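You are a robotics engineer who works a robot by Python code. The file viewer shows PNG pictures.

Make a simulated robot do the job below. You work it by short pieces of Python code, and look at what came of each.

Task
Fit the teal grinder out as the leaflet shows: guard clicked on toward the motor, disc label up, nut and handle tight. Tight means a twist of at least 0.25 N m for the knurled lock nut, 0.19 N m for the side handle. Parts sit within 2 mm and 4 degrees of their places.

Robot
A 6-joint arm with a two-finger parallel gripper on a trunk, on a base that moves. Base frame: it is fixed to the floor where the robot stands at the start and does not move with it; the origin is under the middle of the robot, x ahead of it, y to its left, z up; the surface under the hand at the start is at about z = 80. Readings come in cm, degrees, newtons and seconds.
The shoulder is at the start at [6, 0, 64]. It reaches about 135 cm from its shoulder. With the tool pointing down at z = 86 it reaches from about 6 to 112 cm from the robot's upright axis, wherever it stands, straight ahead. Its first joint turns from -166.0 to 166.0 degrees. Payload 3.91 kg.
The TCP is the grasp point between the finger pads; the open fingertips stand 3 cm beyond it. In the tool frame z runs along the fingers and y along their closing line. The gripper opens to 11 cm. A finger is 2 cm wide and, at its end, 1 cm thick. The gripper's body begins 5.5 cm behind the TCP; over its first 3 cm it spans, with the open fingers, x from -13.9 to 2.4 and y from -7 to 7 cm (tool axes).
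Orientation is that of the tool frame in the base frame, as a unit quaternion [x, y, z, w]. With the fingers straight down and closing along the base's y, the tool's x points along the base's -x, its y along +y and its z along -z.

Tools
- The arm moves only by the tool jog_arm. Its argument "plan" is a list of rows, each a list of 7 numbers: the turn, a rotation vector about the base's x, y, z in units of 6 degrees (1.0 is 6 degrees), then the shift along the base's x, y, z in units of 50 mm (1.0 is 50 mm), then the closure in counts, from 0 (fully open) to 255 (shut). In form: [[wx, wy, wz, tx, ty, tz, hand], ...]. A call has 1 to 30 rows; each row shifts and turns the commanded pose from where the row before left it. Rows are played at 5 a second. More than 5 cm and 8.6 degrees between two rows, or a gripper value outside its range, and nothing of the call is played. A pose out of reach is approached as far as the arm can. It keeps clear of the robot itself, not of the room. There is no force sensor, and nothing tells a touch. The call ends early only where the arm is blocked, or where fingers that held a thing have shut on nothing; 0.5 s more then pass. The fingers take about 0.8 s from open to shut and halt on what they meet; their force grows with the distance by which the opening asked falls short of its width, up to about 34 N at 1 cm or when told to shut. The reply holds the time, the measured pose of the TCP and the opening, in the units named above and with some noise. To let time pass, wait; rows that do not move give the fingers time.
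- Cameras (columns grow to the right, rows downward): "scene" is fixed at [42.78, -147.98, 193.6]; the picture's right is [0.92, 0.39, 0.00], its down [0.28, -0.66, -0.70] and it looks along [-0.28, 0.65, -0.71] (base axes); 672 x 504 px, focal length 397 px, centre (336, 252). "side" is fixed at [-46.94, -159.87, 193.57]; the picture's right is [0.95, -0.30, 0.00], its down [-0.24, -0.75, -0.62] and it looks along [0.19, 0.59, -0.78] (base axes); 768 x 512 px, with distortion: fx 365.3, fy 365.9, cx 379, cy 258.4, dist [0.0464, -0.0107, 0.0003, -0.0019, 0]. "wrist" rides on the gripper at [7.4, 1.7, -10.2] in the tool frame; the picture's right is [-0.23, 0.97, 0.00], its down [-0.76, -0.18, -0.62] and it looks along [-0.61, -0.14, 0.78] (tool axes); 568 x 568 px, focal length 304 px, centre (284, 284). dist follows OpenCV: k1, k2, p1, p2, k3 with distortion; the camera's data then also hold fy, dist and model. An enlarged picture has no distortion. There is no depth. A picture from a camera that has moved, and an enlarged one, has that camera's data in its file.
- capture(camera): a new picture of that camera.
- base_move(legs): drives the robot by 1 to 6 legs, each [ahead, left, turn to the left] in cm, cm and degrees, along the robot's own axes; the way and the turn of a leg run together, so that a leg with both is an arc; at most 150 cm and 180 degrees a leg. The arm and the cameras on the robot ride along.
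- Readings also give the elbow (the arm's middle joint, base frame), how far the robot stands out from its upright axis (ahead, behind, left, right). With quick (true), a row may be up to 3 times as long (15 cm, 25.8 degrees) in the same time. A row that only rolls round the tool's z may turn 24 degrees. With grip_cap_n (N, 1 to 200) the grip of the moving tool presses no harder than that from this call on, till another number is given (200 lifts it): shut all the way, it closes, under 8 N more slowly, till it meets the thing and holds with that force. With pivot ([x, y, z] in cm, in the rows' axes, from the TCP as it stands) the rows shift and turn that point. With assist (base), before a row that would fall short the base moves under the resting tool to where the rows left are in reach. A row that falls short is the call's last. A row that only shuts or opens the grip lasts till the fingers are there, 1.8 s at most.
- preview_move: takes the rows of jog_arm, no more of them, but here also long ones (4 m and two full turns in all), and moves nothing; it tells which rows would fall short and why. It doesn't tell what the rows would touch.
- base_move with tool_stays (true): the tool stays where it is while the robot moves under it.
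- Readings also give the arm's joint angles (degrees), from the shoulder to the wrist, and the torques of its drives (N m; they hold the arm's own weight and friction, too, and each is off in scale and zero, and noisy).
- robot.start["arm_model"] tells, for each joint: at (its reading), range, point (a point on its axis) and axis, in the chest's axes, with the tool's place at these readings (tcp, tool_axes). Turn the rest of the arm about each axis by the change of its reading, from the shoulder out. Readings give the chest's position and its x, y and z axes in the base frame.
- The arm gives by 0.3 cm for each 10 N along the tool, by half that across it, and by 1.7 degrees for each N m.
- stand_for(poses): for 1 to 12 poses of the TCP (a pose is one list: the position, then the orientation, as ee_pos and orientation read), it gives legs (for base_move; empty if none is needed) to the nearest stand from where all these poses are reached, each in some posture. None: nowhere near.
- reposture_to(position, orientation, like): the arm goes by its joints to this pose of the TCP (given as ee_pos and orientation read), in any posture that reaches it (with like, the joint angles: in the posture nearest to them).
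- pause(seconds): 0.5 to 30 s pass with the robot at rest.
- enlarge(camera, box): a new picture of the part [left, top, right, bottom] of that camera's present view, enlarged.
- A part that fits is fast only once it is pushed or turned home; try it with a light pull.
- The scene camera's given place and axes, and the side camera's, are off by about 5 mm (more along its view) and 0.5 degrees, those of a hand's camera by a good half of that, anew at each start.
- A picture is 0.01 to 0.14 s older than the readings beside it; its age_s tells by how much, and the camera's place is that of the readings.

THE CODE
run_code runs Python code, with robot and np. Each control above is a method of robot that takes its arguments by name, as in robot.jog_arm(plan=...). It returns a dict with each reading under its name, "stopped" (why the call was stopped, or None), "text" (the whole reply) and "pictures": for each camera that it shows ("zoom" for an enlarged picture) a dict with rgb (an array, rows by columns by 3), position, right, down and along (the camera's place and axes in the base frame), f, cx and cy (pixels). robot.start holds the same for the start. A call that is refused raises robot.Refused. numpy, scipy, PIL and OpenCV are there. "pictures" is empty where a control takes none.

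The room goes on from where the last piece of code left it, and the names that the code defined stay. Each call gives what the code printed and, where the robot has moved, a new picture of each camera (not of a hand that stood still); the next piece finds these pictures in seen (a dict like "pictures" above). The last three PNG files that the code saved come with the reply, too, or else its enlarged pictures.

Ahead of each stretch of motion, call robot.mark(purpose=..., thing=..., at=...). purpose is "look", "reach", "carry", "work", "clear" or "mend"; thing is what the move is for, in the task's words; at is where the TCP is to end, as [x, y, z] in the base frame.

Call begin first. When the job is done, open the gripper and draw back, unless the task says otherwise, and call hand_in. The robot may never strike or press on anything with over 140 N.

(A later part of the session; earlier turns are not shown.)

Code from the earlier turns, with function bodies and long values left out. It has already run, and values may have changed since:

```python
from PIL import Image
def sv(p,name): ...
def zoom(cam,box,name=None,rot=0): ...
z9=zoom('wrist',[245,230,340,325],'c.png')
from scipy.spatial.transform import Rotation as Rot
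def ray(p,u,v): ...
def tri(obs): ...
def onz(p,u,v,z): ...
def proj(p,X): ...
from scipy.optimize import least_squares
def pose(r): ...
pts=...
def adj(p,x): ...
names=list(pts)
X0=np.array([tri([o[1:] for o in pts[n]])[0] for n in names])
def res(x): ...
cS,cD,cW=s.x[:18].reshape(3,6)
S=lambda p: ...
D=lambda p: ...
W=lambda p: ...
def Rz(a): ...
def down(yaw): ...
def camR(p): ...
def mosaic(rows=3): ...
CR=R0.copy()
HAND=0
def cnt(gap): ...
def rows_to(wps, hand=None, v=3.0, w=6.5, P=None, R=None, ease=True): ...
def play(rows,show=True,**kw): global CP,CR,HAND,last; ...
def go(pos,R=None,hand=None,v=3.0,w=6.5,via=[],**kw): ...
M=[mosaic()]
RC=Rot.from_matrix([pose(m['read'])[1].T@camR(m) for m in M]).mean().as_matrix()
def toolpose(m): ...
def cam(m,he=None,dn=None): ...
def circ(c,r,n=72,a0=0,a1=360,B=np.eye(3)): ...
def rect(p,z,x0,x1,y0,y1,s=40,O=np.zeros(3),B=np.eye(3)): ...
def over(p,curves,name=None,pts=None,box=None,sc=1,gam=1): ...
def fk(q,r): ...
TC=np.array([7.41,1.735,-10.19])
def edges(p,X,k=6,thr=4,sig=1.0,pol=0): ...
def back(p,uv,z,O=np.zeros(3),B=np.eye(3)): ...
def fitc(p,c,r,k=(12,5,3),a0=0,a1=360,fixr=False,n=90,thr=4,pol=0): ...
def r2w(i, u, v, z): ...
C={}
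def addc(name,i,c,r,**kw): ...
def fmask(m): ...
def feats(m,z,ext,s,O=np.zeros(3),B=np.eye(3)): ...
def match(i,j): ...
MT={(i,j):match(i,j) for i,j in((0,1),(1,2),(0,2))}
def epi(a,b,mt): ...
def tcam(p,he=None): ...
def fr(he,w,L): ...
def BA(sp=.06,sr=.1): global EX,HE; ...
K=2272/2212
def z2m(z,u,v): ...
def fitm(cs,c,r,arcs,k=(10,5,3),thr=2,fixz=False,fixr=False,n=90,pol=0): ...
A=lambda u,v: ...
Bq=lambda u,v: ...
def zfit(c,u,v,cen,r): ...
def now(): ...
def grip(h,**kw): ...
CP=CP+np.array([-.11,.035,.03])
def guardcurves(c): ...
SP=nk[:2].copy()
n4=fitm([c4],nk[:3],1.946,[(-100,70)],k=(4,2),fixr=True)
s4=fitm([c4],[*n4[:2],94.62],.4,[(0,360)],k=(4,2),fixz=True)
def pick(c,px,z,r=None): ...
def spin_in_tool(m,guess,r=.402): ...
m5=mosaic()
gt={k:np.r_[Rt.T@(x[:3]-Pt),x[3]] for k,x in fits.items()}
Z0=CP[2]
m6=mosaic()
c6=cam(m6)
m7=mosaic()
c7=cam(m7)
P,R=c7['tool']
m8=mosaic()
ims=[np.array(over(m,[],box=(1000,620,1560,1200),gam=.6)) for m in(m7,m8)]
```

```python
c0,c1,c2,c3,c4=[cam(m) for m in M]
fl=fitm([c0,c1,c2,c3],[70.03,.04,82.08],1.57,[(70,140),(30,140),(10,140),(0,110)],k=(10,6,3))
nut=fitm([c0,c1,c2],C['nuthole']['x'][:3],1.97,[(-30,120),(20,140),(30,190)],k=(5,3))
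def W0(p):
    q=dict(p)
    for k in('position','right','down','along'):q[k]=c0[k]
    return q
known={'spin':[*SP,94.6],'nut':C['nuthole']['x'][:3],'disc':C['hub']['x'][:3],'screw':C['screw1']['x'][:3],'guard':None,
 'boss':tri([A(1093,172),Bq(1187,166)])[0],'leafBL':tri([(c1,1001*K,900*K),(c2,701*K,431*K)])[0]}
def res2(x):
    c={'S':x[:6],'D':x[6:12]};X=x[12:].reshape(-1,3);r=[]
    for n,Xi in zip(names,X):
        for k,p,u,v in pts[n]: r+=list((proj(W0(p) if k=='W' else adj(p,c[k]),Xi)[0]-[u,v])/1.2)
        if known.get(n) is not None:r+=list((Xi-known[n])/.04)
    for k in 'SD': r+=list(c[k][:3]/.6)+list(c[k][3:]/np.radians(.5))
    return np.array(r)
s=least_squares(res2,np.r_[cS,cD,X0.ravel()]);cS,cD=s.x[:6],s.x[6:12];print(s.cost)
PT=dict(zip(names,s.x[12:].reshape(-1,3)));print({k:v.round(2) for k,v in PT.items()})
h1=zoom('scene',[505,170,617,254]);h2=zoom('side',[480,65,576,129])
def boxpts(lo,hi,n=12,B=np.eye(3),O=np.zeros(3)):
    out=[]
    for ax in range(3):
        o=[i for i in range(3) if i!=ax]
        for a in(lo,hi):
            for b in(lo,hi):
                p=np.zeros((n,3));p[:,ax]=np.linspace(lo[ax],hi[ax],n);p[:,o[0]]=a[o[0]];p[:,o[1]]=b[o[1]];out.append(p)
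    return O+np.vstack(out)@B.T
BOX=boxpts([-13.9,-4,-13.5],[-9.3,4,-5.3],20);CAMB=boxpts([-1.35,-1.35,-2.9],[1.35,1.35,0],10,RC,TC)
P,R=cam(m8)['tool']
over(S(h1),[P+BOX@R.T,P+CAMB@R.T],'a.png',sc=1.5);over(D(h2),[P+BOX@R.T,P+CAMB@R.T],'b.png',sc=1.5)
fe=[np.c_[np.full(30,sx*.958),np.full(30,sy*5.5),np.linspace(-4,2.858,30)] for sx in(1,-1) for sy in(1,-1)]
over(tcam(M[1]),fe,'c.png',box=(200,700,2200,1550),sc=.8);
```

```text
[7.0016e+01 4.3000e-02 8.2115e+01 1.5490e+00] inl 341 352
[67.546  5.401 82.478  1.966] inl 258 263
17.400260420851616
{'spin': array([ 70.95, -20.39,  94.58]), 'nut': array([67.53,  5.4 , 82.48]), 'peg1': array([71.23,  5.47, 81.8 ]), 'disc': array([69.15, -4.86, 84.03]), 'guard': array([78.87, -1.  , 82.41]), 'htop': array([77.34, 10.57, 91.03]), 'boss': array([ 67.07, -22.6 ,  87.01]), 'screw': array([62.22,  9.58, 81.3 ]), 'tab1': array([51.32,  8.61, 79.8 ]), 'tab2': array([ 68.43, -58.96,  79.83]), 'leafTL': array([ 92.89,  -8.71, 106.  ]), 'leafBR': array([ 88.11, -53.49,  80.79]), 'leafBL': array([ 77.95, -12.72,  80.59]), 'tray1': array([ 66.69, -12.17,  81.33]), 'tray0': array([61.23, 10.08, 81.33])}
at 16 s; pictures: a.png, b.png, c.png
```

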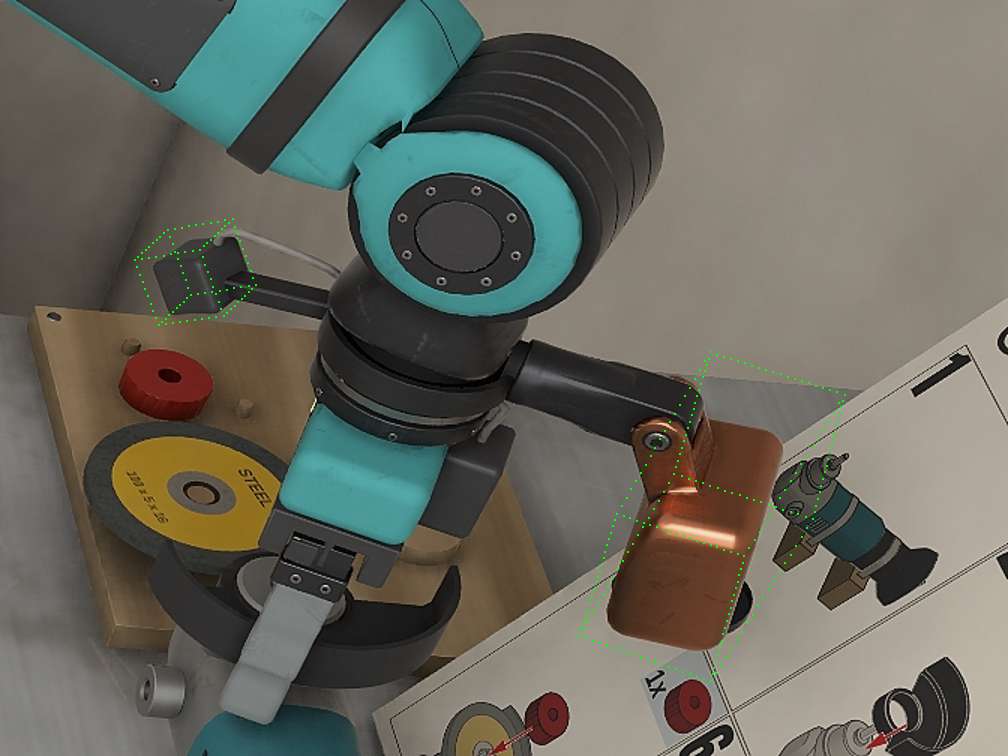

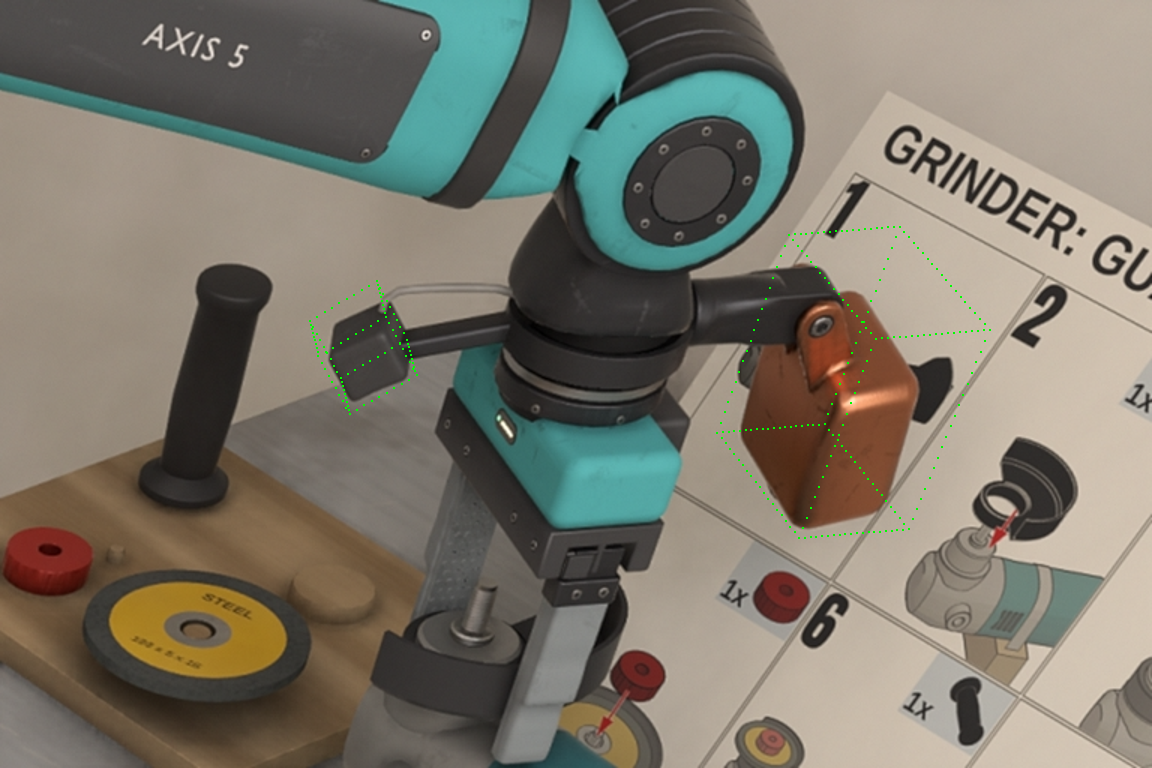

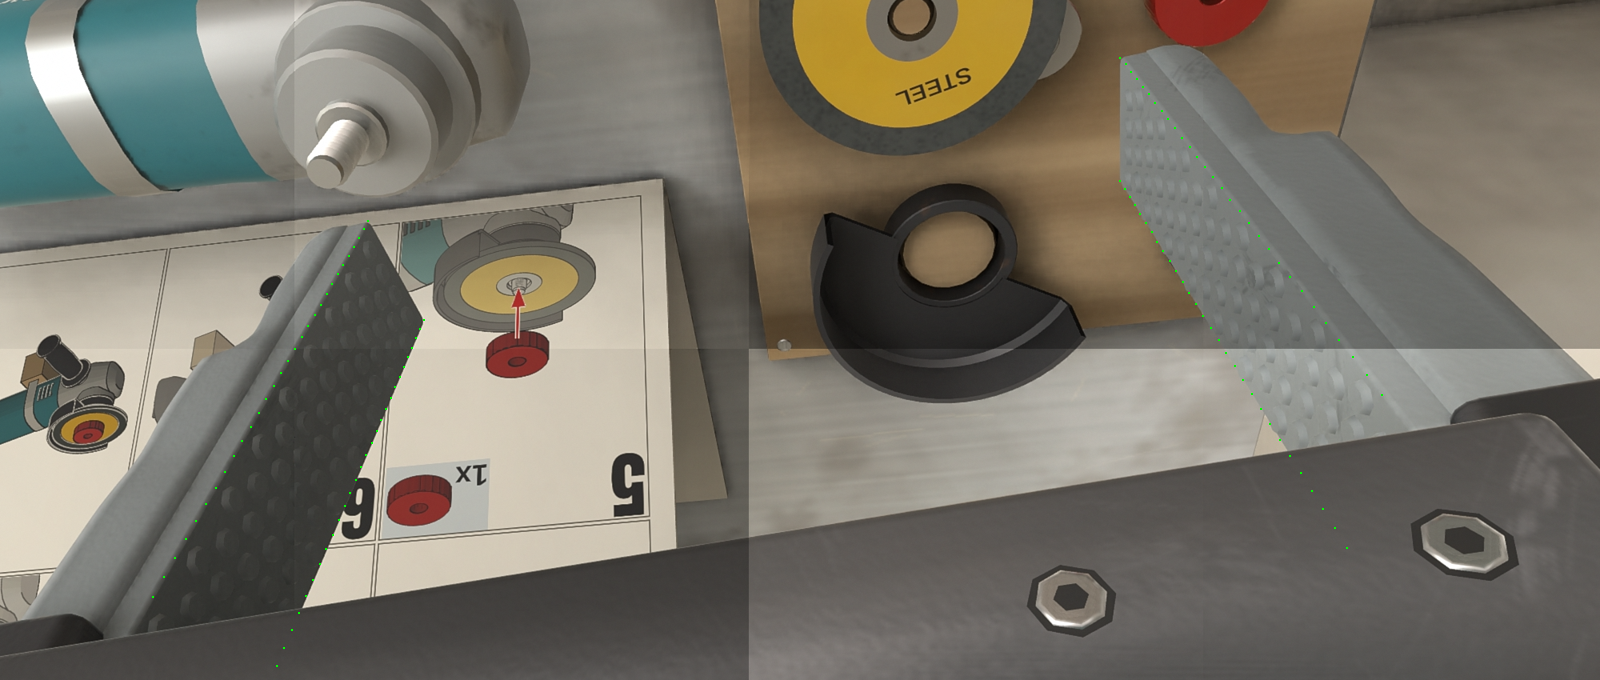

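```python
U=np.array([np.cos(np.radians(14.1)),np.sin(np.radians(14.1)),0]);V=np.cross([0,0,1],U);Zv=np.array([0,0,1.])
def surf(lo,hi,d=.5,B=np.eye(3),O=np.zeros(3)):
    g=[np.linspace(a,b,max(2,int(abs(b-a)/d)+1)) for a,b in zip(lo,hi)];X=np.stack(np.meshgrid(*g),-1).reshape(-1,3)
    k=(np.isclose(X,lo)|np.isclose(X,hi)).any(1);return O+X[k]@B.T
FIX={'box':surf([-13.9,-3.8,-15],[-9.3,3.8,-5.3]),'cam':surf([-1.2,-1.2,-2.6],[1.2,1.2,.1],.4,RC,TC),'body':np.vstack([surf([-2.6,-5.5,-11],[2.4,5.5,-5.3]),surf([-5,-4,-26],[5,4,-8],1)])}
def handpts(gap):
    g=gap/2;f=np.vstack([surf([-1,g,.7],[1,g+1,2.86],.25),surf([-1,g,-4.3],[1,g+1.5,.7],.4),surf([-1.2,g,-7.5],[1.2,g+1.7,-4.3])])
    return dict(FIX,fing=np.vstack([f,f*[1,-1,1]]))
def sdcyl(c,r,z0,z1):
    def f(X):
        a=np.linalg.norm(X[:,:2]-c[:2],axis=1)-r;b=np.maximum(z0-X[:,2],X[:,2]-z1)
        return np.minimum(np.maximum(a,b),0)+np.hypot(np.maximum(a,0),np.maximum(b,0))
    return f
def sdbox(O,B,lo,hi):
    def f(X):
        Y=(X-O)@B;q=np.maximum(np.array(lo)-Y,Y-hi);return np.minimum(q.max(1),0)+np.linalg.norm(np.maximum(q,0),axis=1)
    return f
TB=np.c_[U,V,Zv];SP3=np.array([*SP,0]);DC=C['hub']['x'][:3].copy()
e2=PT['leafTL']-PT['leafBL'];Ll=np.linalg.norm(e2);e2/=Ll
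def sdguard(X):
    Y=(X-SP3)@TB;rr=np.hypot(Y[:,0],Y[:,1]);d=np.where(Y[:,1]<0,abs(rr-5.55)-.15,np.hypot(np.maximum(abs(abs(Y[:,0])-5.55)-.15,0),Y[:,1]))
    b=np.maximum(92-Y[:,2],Y[:,2]-94.27);return np.minimum(np.maximum(d,b),0)+np.hypot(np.maximum(d,0),np.maximum(b,0))
OBS={'table':sdbox(np.array([51.32,8.61,0]),TB,[0,-70,77],[50,0,80]),'tray':sdbox(np.array([61.25,10.1,0]),TB,[0,-23,80],[20.2,0,81.24]),
 'leaf':sdbox(PT['leafBL'],np.c_[-V,e2,np.cross(-V,e2)],[0,0,-1],[42,Ll,0]),'handle':sdcyl(PT['htop'],1.7,81,91.1),
 'disc':sdcyl(DC,5,83.5,84.02),'nut':sdcyl(nut,2.05,81,82.5),'peg':sdcyl(PT['peg1'],.45,81,81.85),'gpeg':sdcyl(C['gpeg']['x'],2,81,82.2),
 'motor':sdbox(SP3,TB,[-3.5,-28,80],[3.5,4.5,90.2]),'neck':sdcyl(SP,2.7,85,92.25),'spindle':sdcyl(SP,.5,90,94.62),'guard':sdguard}
def clear(rows,P=None,R=None,gap=None,lim=2.5,skip=()):
    P=(CP if P is None else P).copy();R=(CR if R is None else R).copy();best={}
    for i,x in enumerate(rows):
        hp=handpts(gap or 11*(1-x[6]/255))
        for k in range(3):
            R=Rot.from_rotvec(np.radians(np.array(x[:3])*2)).as_matrix()@R;P=P+5/3*np.array(x[3:6])
            for hn,H in hp.items():
                X=P+H@R.T
                for on,f in OBS.items():
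                    if on in skip:continue
                    d=f(X).min()
                    if d<best.get((hn,on),(lim,))[0]:best[hn,on]=(round(float(d),2),i)
    print(len(rows),'rows',best)
F=np.array([fl[0],fl[1],0]);nF=F-[*DC[:2],0];print(np.linalg.norm(nF));nF/=np.linalg.norm(nF);tF=np.cross(nF,Zv)
yF=np.degrees(np.arctan2(nF[1],nF[0]))-180;th=8
def tilted(yaw,th):return down(yaw)@Rot.from_euler('y',-th,degrees=True).as_matrix()
RF=tilted(yF,th);print(yF,RF[:,2])
tipF=F+nF*(-.08-1.86*np.tan(np.radians(th))+1)+[0,0,81.36+np.sin(np.radians(th))];TF=tipF-RF[:,2]*2.86;print(TF)
HF=TF-RF[:,2]*3.6+nF*.3
hs=HAND;HAND=cnt(9.8)
ra=rows_to([(CP+[0,0,5.2],CR)],cnt(9.8),v=2.2);ra[-1][3:6]=ra[-1][3:6]
rb=rows_to([([70.6,-14,100],down(-35)),([70.3,-3,97],tilted(-80,4)),(HF-RF[:,2]*4,tilted(yF+3,th)),(HF,RF)],cnt(4.2),P=CP+[0,0,5.2],w=7.5)
HAND=hs
clear(ra+rb);clear(rows_to([(TF,RF)],P=HF,R=RF),HF,RF,gap=4.3);clear([[0]*7],TF,RF,gap=3.15)
print(robot.preview_move(plan=ra+rb)['text'])
```

```text
4.986830381709294
-99.95516995570871 [-0.02405991 -0.13707762 -0.99026807]
[70.19862234  1.08411711 84.33133978]
19 rows {('fing', 'motor'): (1.09, 0), ('fing', 'neck'): (0.69, 0), ('fing', 'guard'): (0.71, 2), ('fing', 'spindle'): (2.46, 6), ('fing', 'disc'): (1.45, 18), ('fing', 'nut'): (2.45, 18)}
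3 rows {('fing', 'disc'): (0.37, 2), ('fing', 'nut'): (0.89, 1), ('fing', 'tray'): (0.12, 2), ('cam', 'handle'): (1.69, 2), ('fing', 'table'): (1.36, 2)}
1 rows {('cam', 'handle'): (1.69, 0), ('fing', 'table'): (1.36, 0), ('fing', 'tray'): (0.12, 0), ('fing', 'disc'): (0.16, 0), ('fing', 'nut'): (1.08, 0)}
every row is in reach
at 16 s; pictures: scene, wrist, side
```

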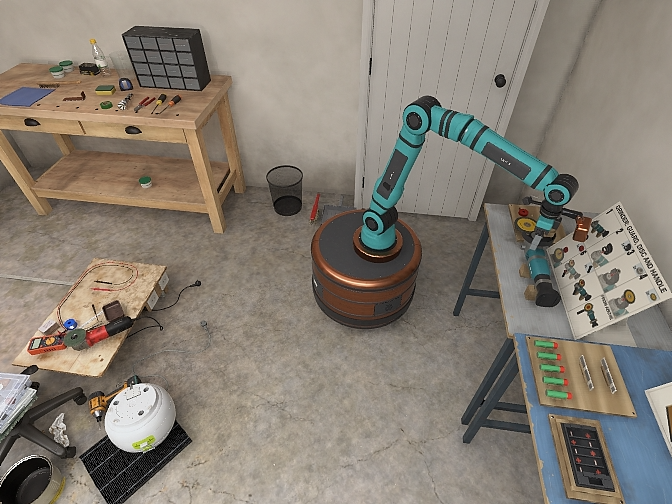

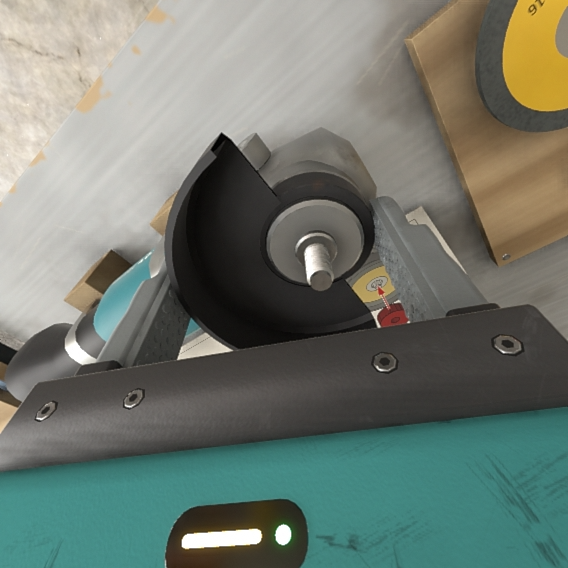

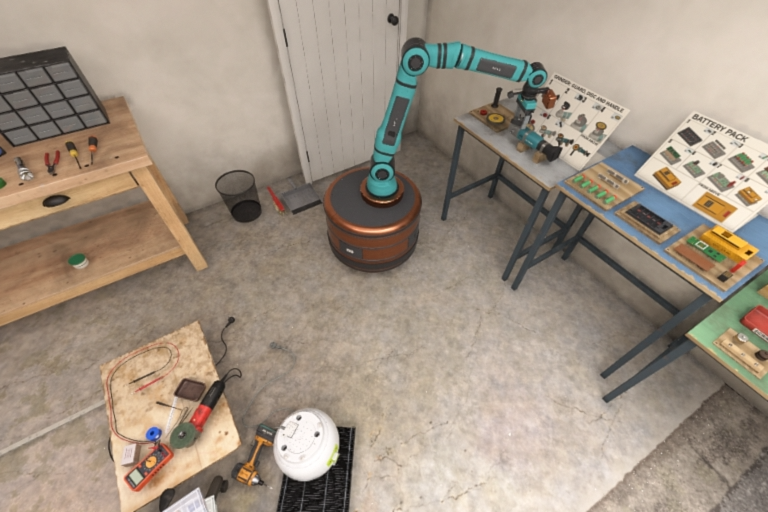

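```python
fl3=lambda v:[float(a) for a in v]
robot.mark(purpose='clear',thing='guard',at=fl3(CP+[0,0,5.2]))
r=play([[0,0,0,0,0,0,cnt(9.8)]]+ra)
now();M.append(mosaic());over(M[-1],[],'b.png',box=(500,300,1900,1400),sc=.7,gam=.7)
robot.mark(purpose='reach',thing='flange',at=fl3(TF))
r=play(rb);now();M.append(mosaic());c6=cam(M[-1])
over(c6,[circ(fl[:3],fl[3]),circ(DC,5),circ(nut[:3],nut[3])],'a.png',box=(500,300,1900,1400),sc=.9);
```

```text
t 17.2 pos [ 70.89 -21.98  99.14] err [ 0.13 -0.1   0.08] rot err [-0.26 -0.32 -0.21] gap 9.8 stop None 
  q [18.6, 8.2, 0.0, 88.8, -0.1, 82.4, -8.4] tq [0.98, -37.23, 2.1, -21.78, 0.5, -0.05, -0.21]
cam-tool [ 70.92 -21.86  99.18] d [0.15 0.02 0.12] drot [-0.12 -0.25 -0.24]
t 21.6 pos [70.44  1.82 87.93] err [ 0.1  -0.05  0.03] rot err [-0.04  0.2  -0.06] gap 4.08 stop None 
  q [-4.1, 6.9, 0.0, 102.5, -8.2, 72.8, 106.7] tq [0.49, -35.26, 1.84, -19.63, 0.09, 0.19, -0.19]
cam-tool [70.43  1.75 87.97] d [ 0.09 -0.13  0.07] drot [-0.12  0.24 -0.14]
at 22 s; pictures: scene, wrist, side, b.png, a.png
```

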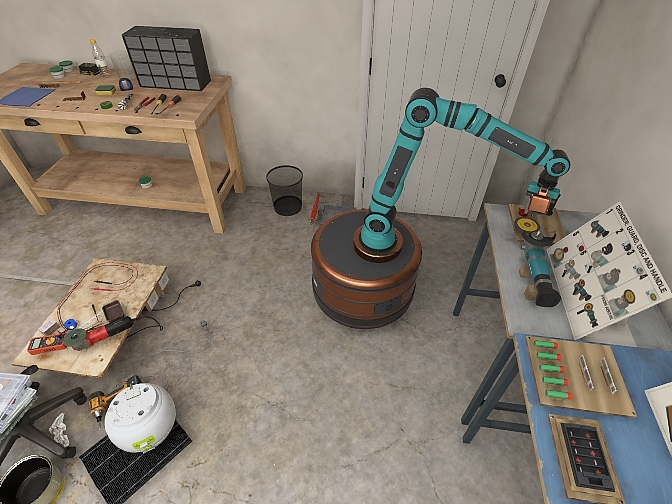

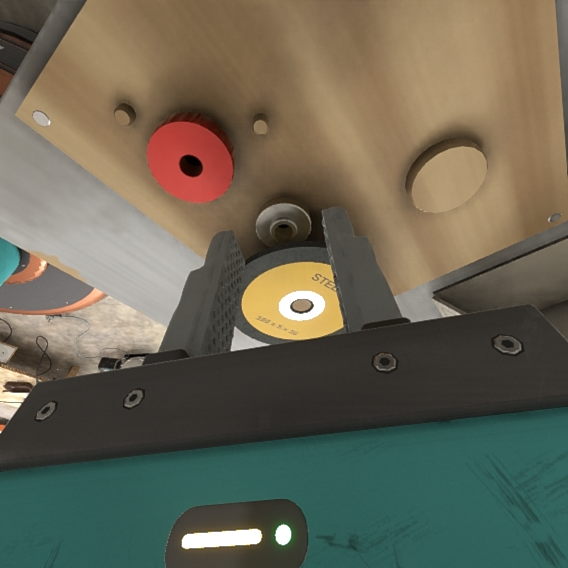

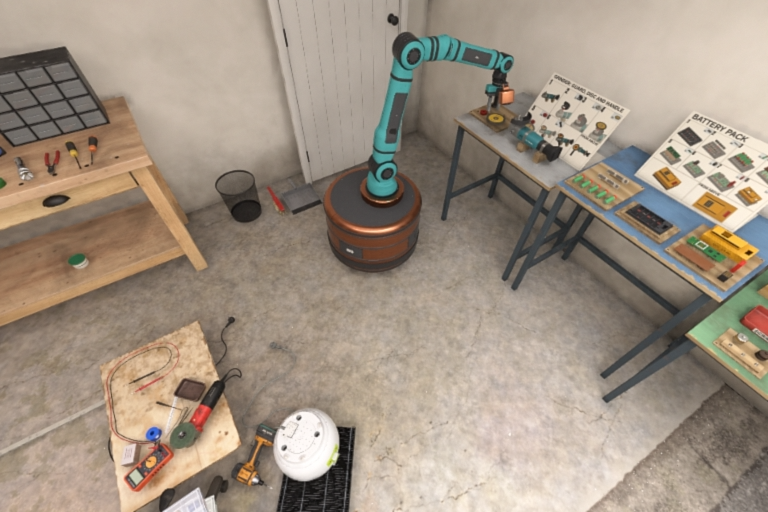

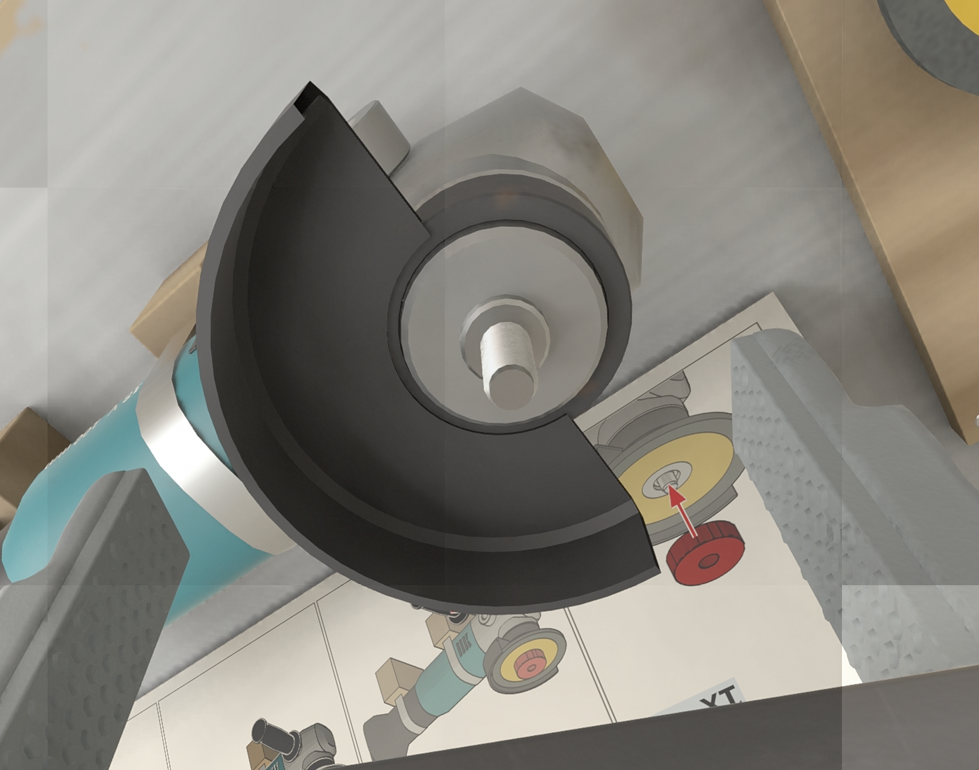

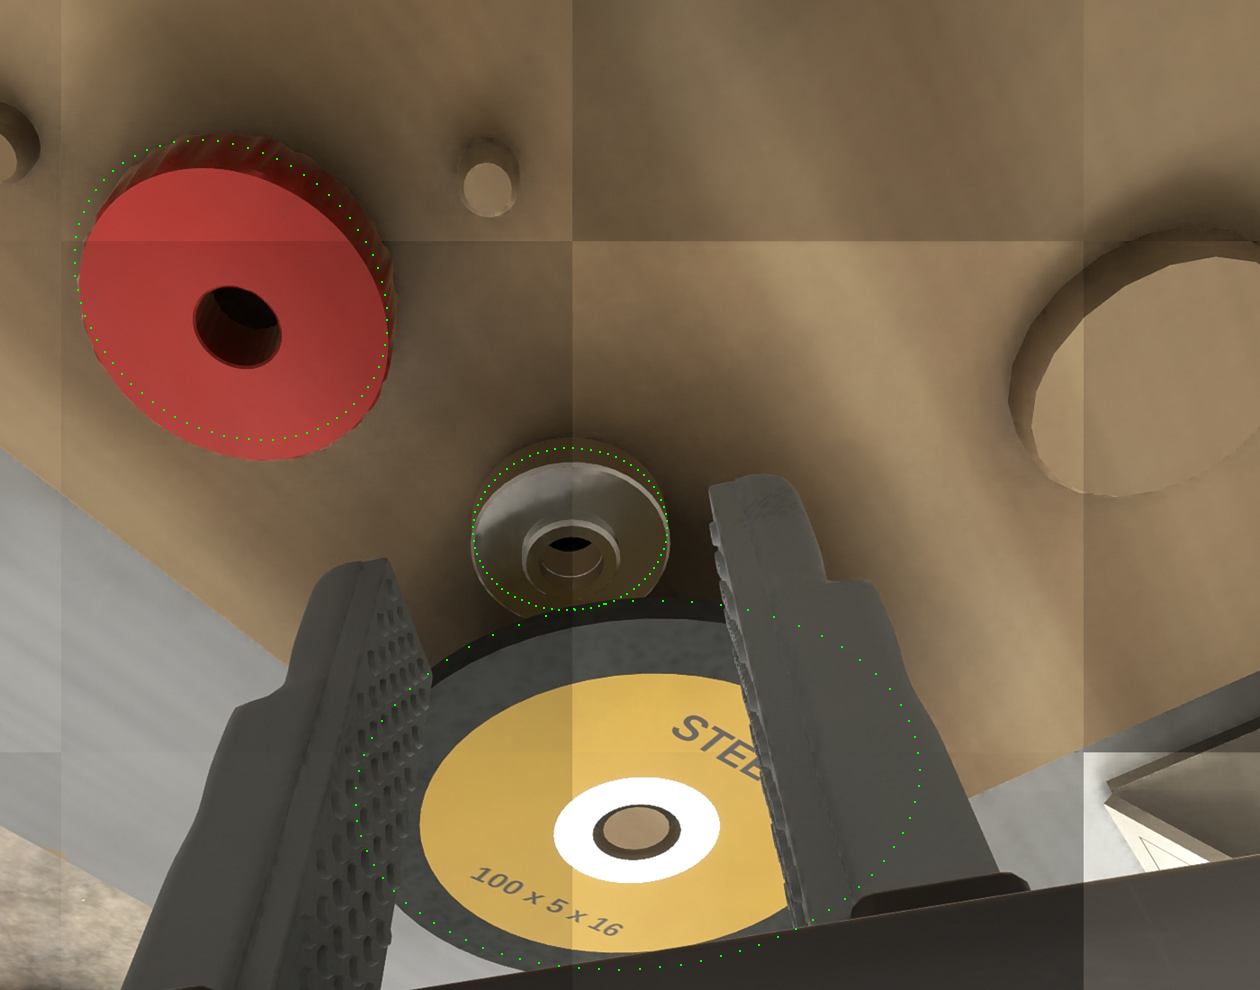

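```python
def frm(c,u,v,z,box=(500,300),sc=.9):return back(c,[[box[0]+u/sc,box[1]+v/sc]],z)[0]
addc('nuthole',6,frm(c6,237,327,82.47),.538,k=(6,3))
addc('hub',6,frm(c6,637,833,84.01),1.5,k=(10,5,3))
addc('label',6,frm(c6,637,833,84.01),3.9,a0=70,a1=290,k=(12,5,3))
addc('screw1',6,back(c6,[[41*4,118*4]],81.3)[0],.33,k=(8,4,3))
addc('screw2',6,back(c6,[[555*4,218*4]],81.3)[0],.32,k=(6,3))
addc('gpeg',6,back(c6,[[449*4,180.5*4]],82.15)[0],1.84,k=(14,6,3),a0=170,a1=370)
MT.pop((1,3),None)
BA(.08,.12)
cs=[cam(m) for m in M];c0,c1,c2,c3,c4,c5,c6=cs
fl=fitm([c0,c1,c2,c3],fl[:3]+C['hub']['x'][:3]-DC,1.57,[(70,140),(30,140),(10,140),(0,110)],k=(10,6,3))
DC=C['hub']['x'][:3].copy()
over(c6,[circ(fl[:3],fl[3]),circ(DC,5)]+[circ(C[n]['x'][:3],C[n]['x'][3]) for n in C],'a.png',box=(500,300,1900,1400),sc=.9)
print(c6['tool'][0]-CP)
zf=zoom('wrist',[236,178,331,273],'b.png')
```

```text
nuthole 6 [67.38  5.12 82.47] 0.565 86
hub 6 [69.01 -5.22 84.01] 1.522 85
label 6 [69.01 -5.22 84.01] 3.942 86
screw1 6 [62.02  9.36 81.3 ] 0.305 87
screw2 6 [85.28 -7.07 81.3 ] 0.347 90
gpeg 6 [78.89 -1.14 82.15] 1.846 63

cost 538.971832320879 2550 HE [-0.311  0.005  0.339] [-0.354 -0.066  0.104] sd [0.018 0.018 0.127] [0.044 0.069 0.056] EX [ 0.958  2.811  2.324 -6.472  2.484  4.527]
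[ 0.   0.2  0.9 -0.4 -0.4  0.3 -0.1  0.5] [-0.1 -0.2 -0.  -0.2  0.   0.1  0.   0.2]
[-0.041  0.026 -0.045] [-0.14  -0.093  0.069]
[ 0.017 -0.001 -0.033] [ 0.041 -0.01  -0.02 ]
[-0.106 -0.056  0.046] [-0.072  0.03   0.081]
[ 0.072 -0.09   0.087] [-0.001  0.012 -0.024]
[ 0. -0.  0.] [-0.  0.  0.]
[-0. -0. -0.] [-0. -0. -0.]
[ 0.057  0.121 -0.055] [ 0.059 -0.023 -0.003]
screw1 [62.204  9.507 81.464  0.312]
screw2 [85.211 -6.749 81.454  0.329]
nuthole [67.51   5.31  82.617  0.551]
label [69.12  -4.92  84.132  3.894]
hub [69.119 -4.918 84.136  1.498]
gpeg [78.915 -0.913 82.258  1.835]
{(0, 1): 0.16, (1, 2): 0.19, (0, 2): 0.34, (2, 3): 0.52}
[ 6.9980e+01 -1.8000e-02  8.2236e+01  1.5460e+00] inl 341 352
[ 0.15022894 -0.00692947  0.01972301]
at 22 s; pictures: a.png, b.png
```

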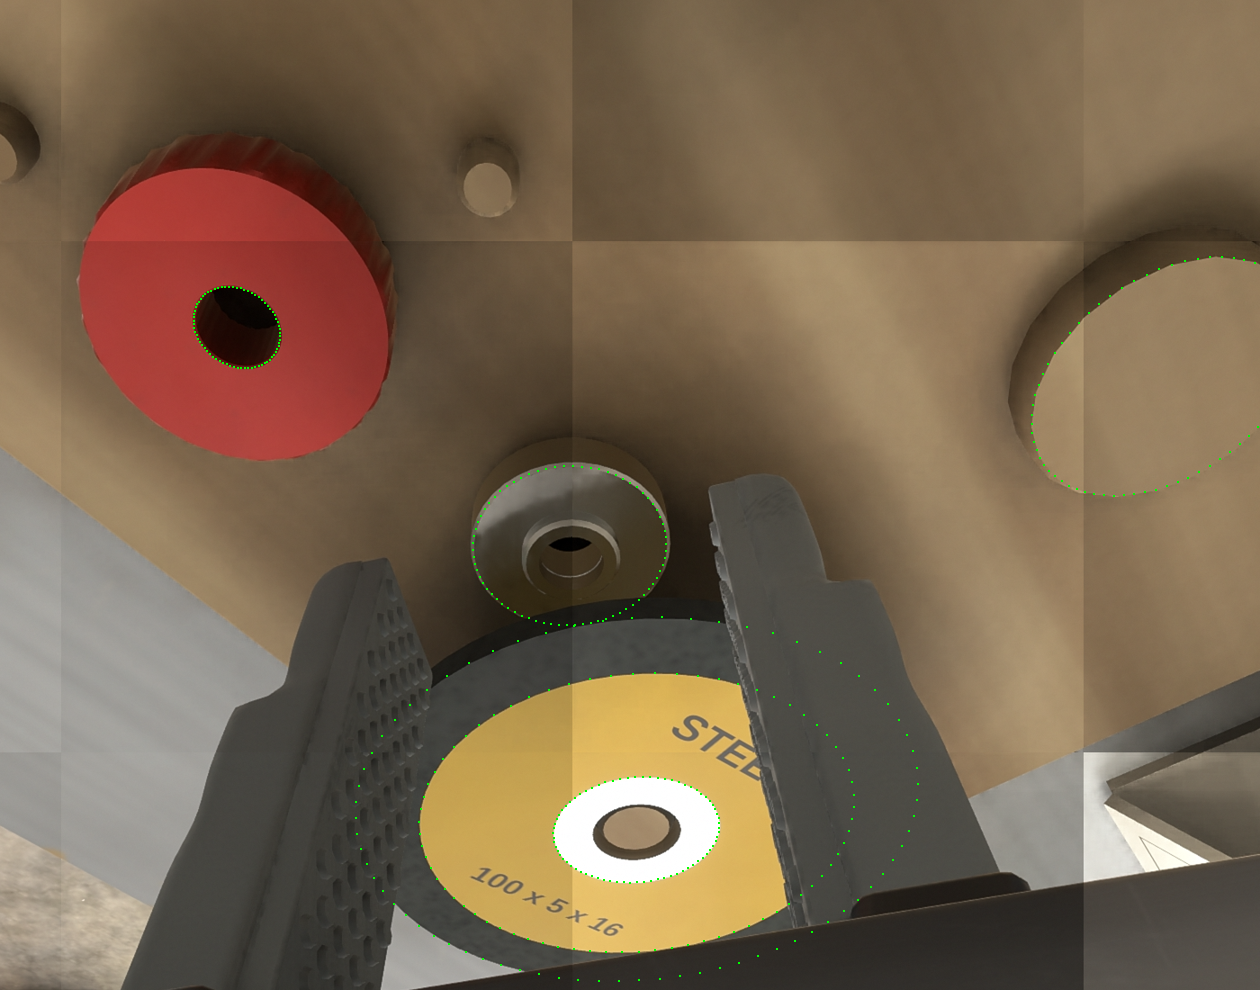

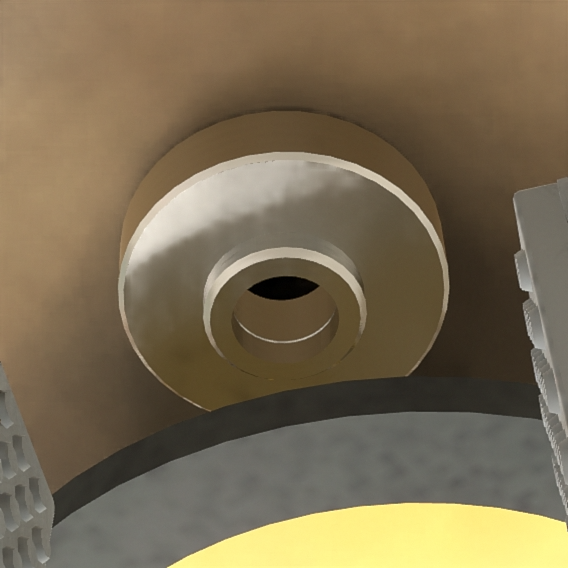

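```python
def same(z,c):
    q=dict(z)
    for k in('position','right','down','along','tool'):q[k]=c[k]
    return q
zc=same(zf,c6);ZT=81.39
ft=fitm([zc],fl[:3],1.546,[(-20,190)],k=(3,2),fixz=True)
def axfit(c,px,cen,z0):
    s=least_squares(lambda x:np.linalg.norm(back(c,np.array(px,float),x[0])[:,:2]-cen,axis=1)-x[1],[z0,1]);return s.x.round(3),s.fun.round(3)
print('hole',axfit(zc,[(232,315),(339,310),(286,266),(286,361)],ft[:2],82.6))
print('boss top',axfit(zc,[(211,316),(361,309),(286,257),(286,380)],ft[:2],82.6))
print('bottom',axfit(zc,[(280,111),(170,152),(395,152),(128,215)],ft[:2],81.5))
CP=c6['tool'][0].copy()
F=np.array([ft[0],ft[1],0]);LF=2.81
tipF=F+nF*(-.07-1.86*np.tan(np.radians(th))+1)+[0,0,ZT+.17+np.sin(np.radians(th))];TF=tipF-RF[:,2]*LF;print(TF)
r=go(TF,RF,via=[(TF-RF[:,2]*1.2+nF*.15,RF)],v=1.0);now()
def locate(m,circles):
    # refine this picture's pose from known circles [(centre,r,a0,a1)]
    dn=np.zeros(6)
    for k in(16,7,3):
        c=cam(m,dn=dn);E=[edges(c,circ(x,r,90,a0,a1),k,4) for x,r,a0,a1 in circles]
        def f(d):
            c=cam(m,dn=d);e=np.concatenate([(np.linalg.norm(back(c,e,x[2])[:,:2]-x[:2],axis=1)-r)*c['f']/np.linalg.norm(x-c['position']) for(x,r,_,_),e in zip(circles,E)])
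            return np.r_[np.sign(e)*np.sqrt(np.log1p((e/(k/4))**2)),d[:3]/.1,d[3:]/np.radians(.08)]
        s=least_squares(f,dn,x_scale=[1,1,1,.05,.05,.05]);dn=s.x
    m['dn']=dn;c=cam(m);print('loc',dn[:3].round(3),np.degrees(dn[3:]).round(2),'inl',(abs(s.fun)<1).sum(),len(s.fun),'tool-CP',(c['tool'][0]-CP).round(3));return c
m9=mosaic();c9=locate(m9,[(C['nuthole']['x'][:3],.551,0,360),(C['nuthole']['x'][:3],1.96,180,330),(C['gpeg']['x'][:3],1.835,170,370),(DC,3.894,60,110)])
over(c9,[circ(ft[:3],ft[3]),circ(DC,5)]+[circ(C[n]['x'][:3],C[n]['x'][3]) for n in C],'a.png',box=(500,400,1900,1500),sc=.9,gam=.7);
```

```text
[ 6.9982e+01 -3.0000e-02  8.2236e+01  1.5440e+00] inl 85 88
hole (array([82.464,  0.535]), array([-0.029, -0.016,  0.024,  0.021]))
boss top (array([82.553,  0.72 ]), array([-0.011,  0.01 ,  0.001,  0.001]))
bottom (array([81.432,  1.563]), array([ 0.005,  0.001, -0.011,  0.005]))
[70.1651996   1.01403372 84.48182637]
t 23.0 pos [70.09  0.95 84.51] err [-0.08 -0.06  0.03] rot err [-0.04  0.2  -0.06] gap 4.11 stop None 
  q [-3.4, 7.3, 0.0, 105.6, -8.4, 69.2, 106.5] tq [1.48, -34.64, 2.51, -19.13, -0.01, 0.25, -0.07]
cam-tool [69.95  0.8  84.59] d [-0.22 -0.21  0.1 ] drot [-0.06  0.14 -0.13]
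loc [ 0.095  0.21  -0.028] [ 0.18 -0.01  0.05] inl 251 326 tool-CP [-0.124  0.     0.076]
at 23 s; pictures: scene, wrist, side, a.png
```

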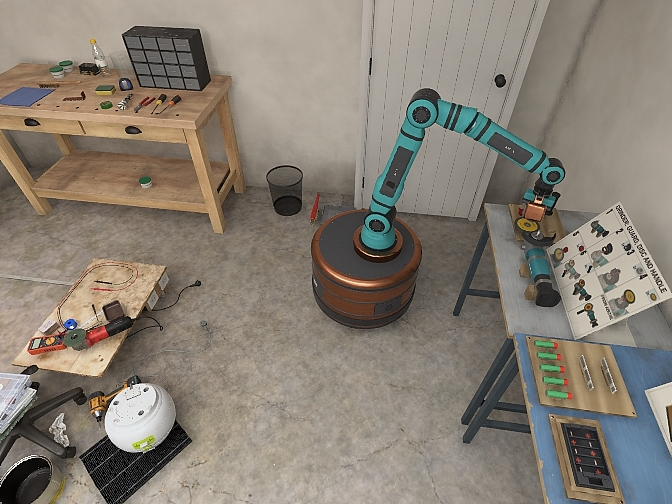

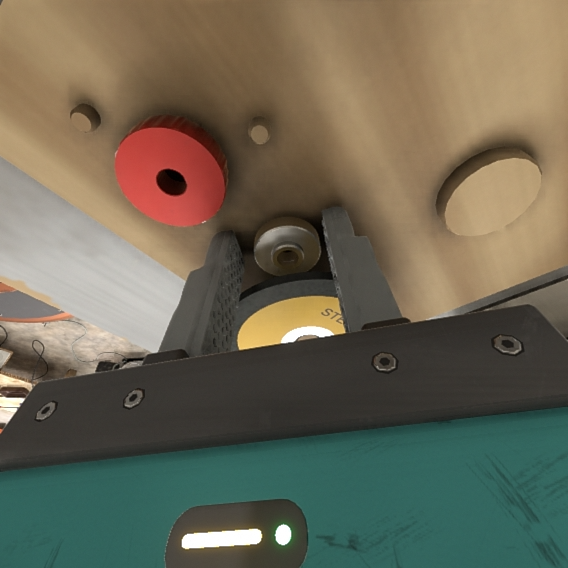

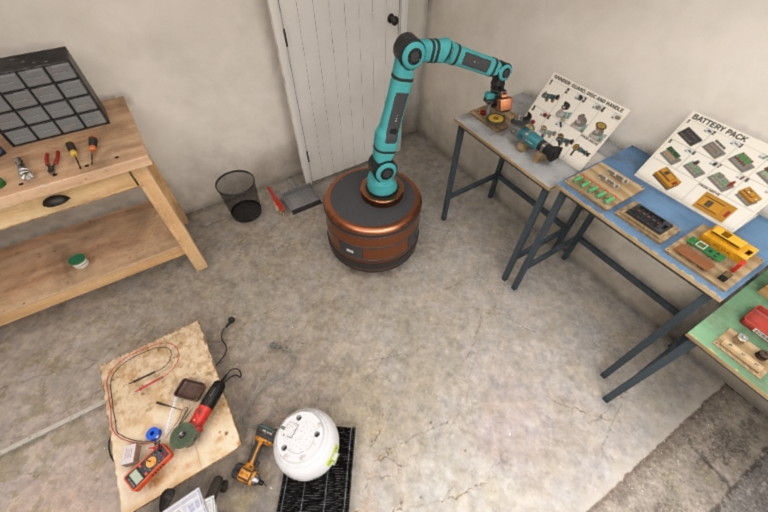

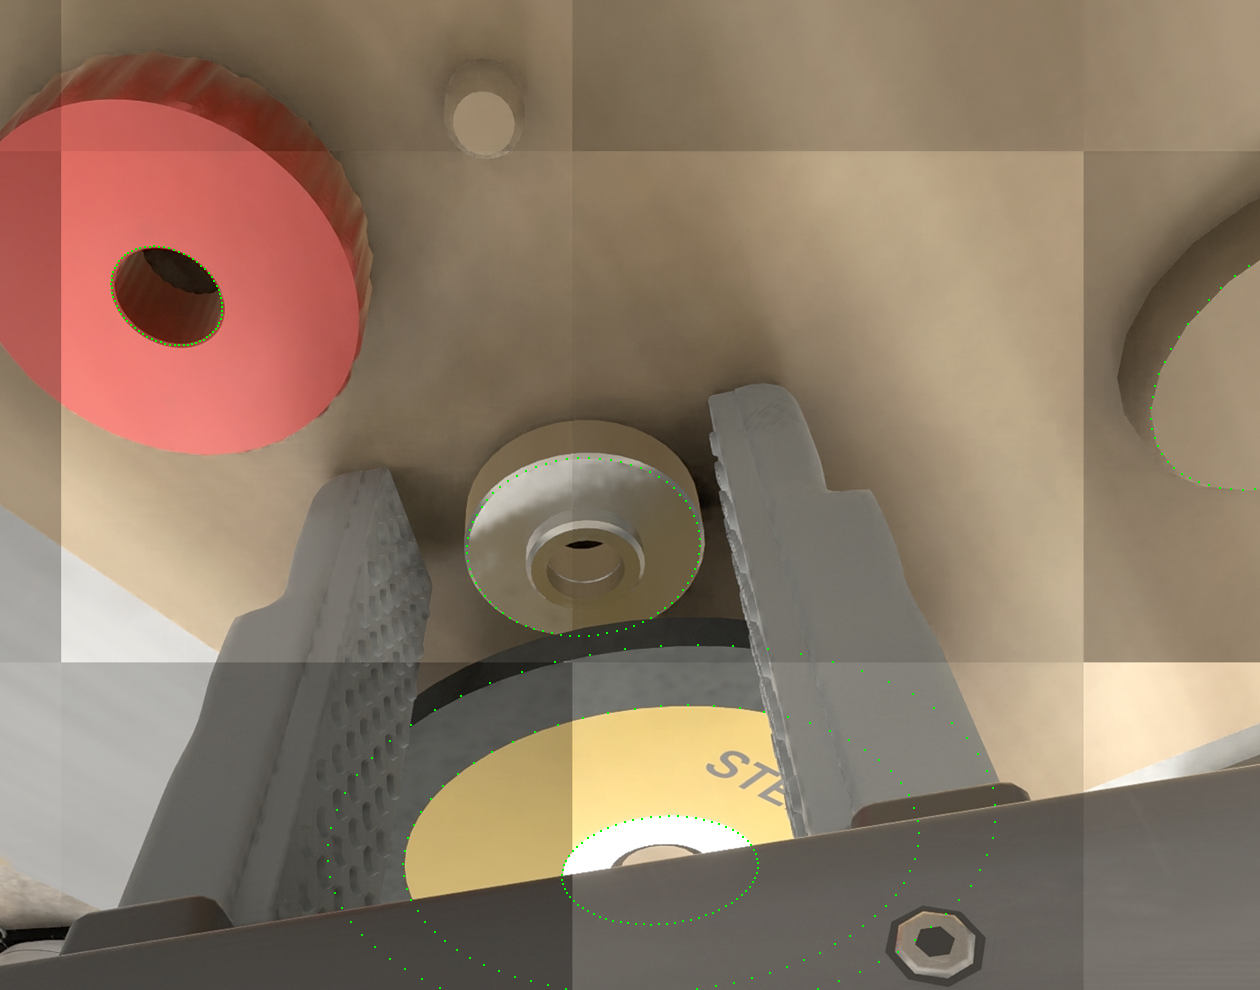

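```python
r=play([[0,0,0,.1/5,-.01/5,-.1/5,HAND],[0,0,0,0,0,0,255.]],grip_cap_n=20);now()
m10=mosaic();c10=locate(m10,[(C['nuthole']['x'][:3],.551,0,360),(C['nuthole']['x'][:3],1.96,180,330),(C['gpeg']['x'][:3],1.835,170,370),(DC,3.894,60,110)])
zf2=same(zoom('wrist',[238,200,333,295]),c10)
f2=fitm([zf2],ft[:3],1.544,[(0,360)],k=(8,3,2),fixz=True)
over(zf2,[circ(f2[:3],f2[3]),circ(DC,5),circ(f2[:3]+[0,0,.32],.72)],'a.png',sc=1.6,gam=.7)
P,R=c10['tool'];FT=R.T@(f2[:3]-P);FN=R.T@Zv;print(FT,FN)
```

```text
t 23.8 pos [70.35  0.91 84.5 ] err [ 0.08 -0.09  0.12] rot err [-0.13  0.12 -0.06] gap 3.05 stop None 
  q [-3.4, 7.5, 0.0, 105.5, -8.4, 69.0, 106.6] tq [1.04, -33.62, 2.43, -17.07, 0.09, 0.37, -0.15]
cam-tool [70.26  0.95 84.63] d [-0.   -0.06  0.24] drot [-0.15  0.06 -0.06]
loc [-0.042  0.066 -0.082] [ 0.18 -0.07 -0.02] inl 231 328 tool-CP [-0.047  0.007  0.161]
[ 7.0007e+01 -4.2000e-02  8.2236e+01  1.5510e+00] inl 49 65
[-0.74307997 -0.02540012  2.43366147] [-1.38641428e-01  9.37855317e-05 -9.90342640e-01]
at 24 s; pictures: scene, wrist, side, a.png
```

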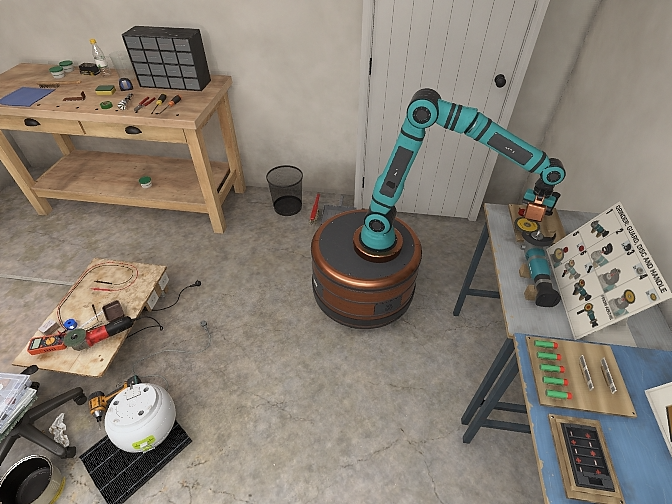

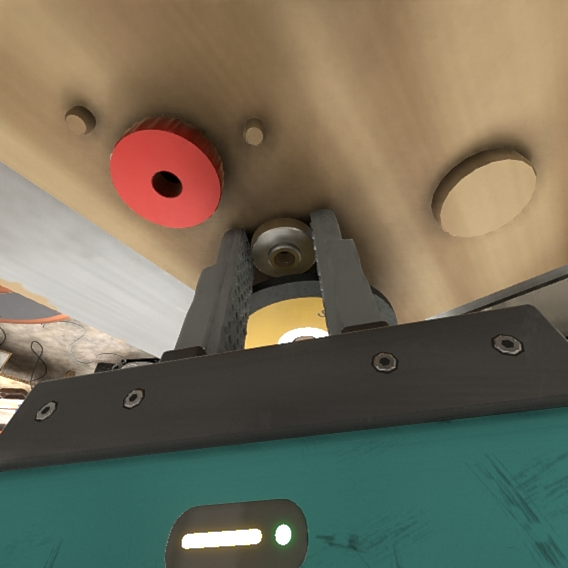

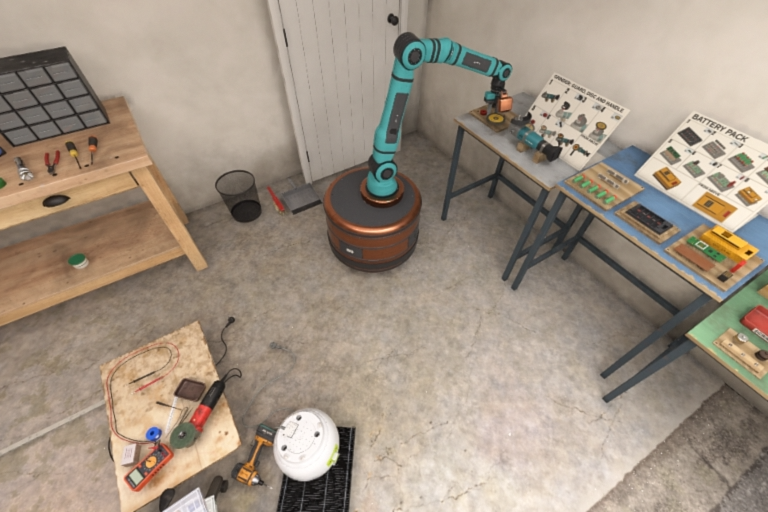

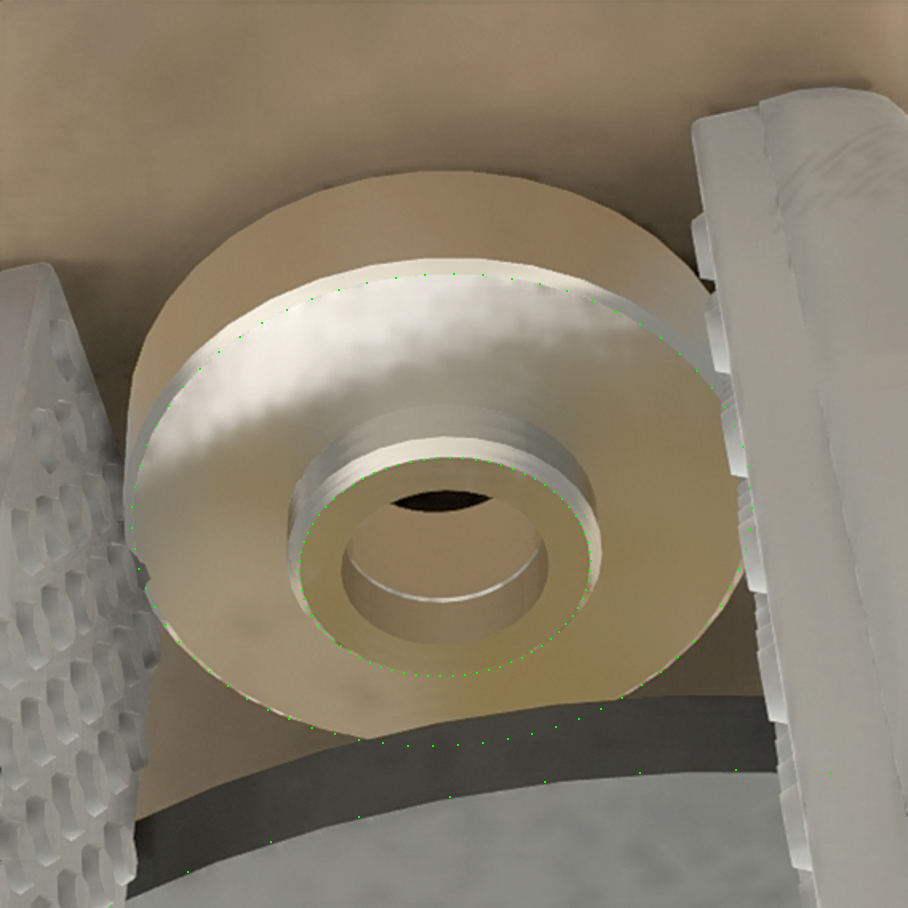

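```python
zz=.13
for i,arc in((0,(130,270)),(1,(90,230))):addc('neck',i,[70.96,-20.42,92.226+zz],1.946,a0=arc[0],a1=arc[1],k=(4,3),fixr=True)
def pc(i,px,z,o=(0,0),sc=1):return pick(cam(M[i]),np.array(px)/sc+o,z)
x=pc(4,[(492,392),(801,372),(630,523)],92.35,(600,480));addc('neck',4,x[:3],x[3],a0=-100,a1=70,k=(4,2))
x=pc(5,[(413,325),(602,315),(510,237),(500,424)],92.35,(500,300),.7);addc('neck',5,x[:3],x[3],k=(4,2),thr=2)
x=pc(4,[(358,495),(625,490),(495,379)],92.55,(1000,640),2);addc('step',4,x[:3],x[3],a0=70,a1=290,k=(3,2))
x=pc(5,[(466,338),(545,338),(505,304)],92.55,(500,300),.7);addc('step',5,x[:3],x[3],a0=80,a1=280,k=(3,2),thr=2)
x=pc(4,[(446,680),(594,678),(520,615),(520,743)],94.75,(1000,640),2);addc('spintop',4,x[:3],x[3],k=(3,2),thr=2)
x=pc(5,[(490,390),(533,389),(511,370),(511,409)],94.75,(500,300),.7);addc('spintop',5,x[:3],x[3],k=(3,2),thr=2)
addc('spintop',1,back(c1,[[589*K,892*K]],94.75)[0],.4,k=(3,2),thr=2);addc('spintop',0,back(c0,[z2m(z9,336,437)],94.75)[0],.4,k=(3,2),thr=2)
for i in(4,5):
    addc('label',i,DC,3.9,k=(16,6,3),a0=-150,a1=30)
    addc('screw2',i,C['screw2']['x'][:3],.32,k=(10,5,3),fixr=True)
MT[(1,5)]=match(1,5);MT[(4,5)]=match(4,5);MT[(0,5)]=match(0,5)
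BA(.08,.12)
cs=[cam(m) for m in M];c0,c1,c2,c3,c4,c5,c6=cs
over(c5,[circ(C[n]['x'][:3],C[n]['x'][3]) for n in C],'a.png',box=(1000,500,1500,1000),sc=2,gam=.8);
```

```text
neck 0 [ 70.94 -20.4   92.36] 1.946 53
neck 1 [ 70.96 -20.4   92.36] 1.946 78
neck 4 [ 71.03 -20.46  92.35] 1.935 41
neck 5 [ 71.08 -20.44  92.35] 1.953 74
step 4 [ 71.13 -20.49  92.55] 0.824 89
step 5 [ 71.16 -20.46  92.55] 0.83 89
spintop 4 [ 71.02 -20.47  94.75] 0.4 85
spintop 5 [ 71.08 -20.45  94.75] 0.401 81
spintop 1 [ 70.95 -20.4   94.75] 0.4 80
spintop 0 [ 70.84 -20.38  94.75] 0.47 71
label 4 [69.2  -4.94 84.14] 3.902 70
screw2 4 [85.33 -6.77 81.45] 0.32 86
label 5 [69.23 -4.85 84.14] 3.917 77
screw2 5 [85.38 -6.7  81.45] 0.32 88
1 5 127; 1 5 92; 1 5 0; 4 5 203; 4 5 21; 4 5 134; 0 5 84; 0 5 77; 0 5 118; 
cost 1030.1520124995745 4468 HE [-0.306  0.004  0.339] [-0.353 -0.083  0.098] sd [0.016 0.017 0.127] [0.042 0.059 0.054] EX [ 0.959  2.81   2.328 -6.473  2.484  4.527]
[ 0.1  0.1  0.9 -0.5 -0.4  0.4 -0.2  0.6] [-0.1 -0.3  0.  -0.2  0.   0.1  0.   0.3]
[0.    0.008 0.003] [-0.134 -0.022  0.073]
[ 0.024 -0.019 -0.026] [ 0.071 -0.036 -0.024]
[-0.087 -0.068  0.066] [-0.051  0.031  0.081]
[ 0.095 -0.092  0.106] [ 0.005  0.003 -0.018]
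[-0.052  0.041 -0.017] [-0.019  0.003  0.01 ]
[-0.061  0.012 -0.097] [-0.072 -0.021  0.04 ]
[ 0.081  0.118 -0.036] [ 0.083 -0.023 -0.011]
screw1 [62.223  9.507 81.481  0.312]
screw2 [85.234 -6.75  81.472  0.327]
nuthole [67.53   5.308 82.634  0.551]
label [69.141 -4.926 84.147  3.895]
hub [69.14  -4.924 84.152  1.499]
gpeg [78.939 -0.915 82.275  1.836]
neck [ 70.985 -20.43   92.324   1.942]
step [ 71.031 -20.44   92.625   0.819]
spintop [ 71.024 -20.443  94.644   0.406]
{(0, 1): 0.18, (1, 2): 0.19, (0, 2): 0.29, (2, 3): 0.53, (1, 5): 0.13, (4, 5): 0.2, (0, 5): 0.17}
at 24 s; pictures: a.png
```

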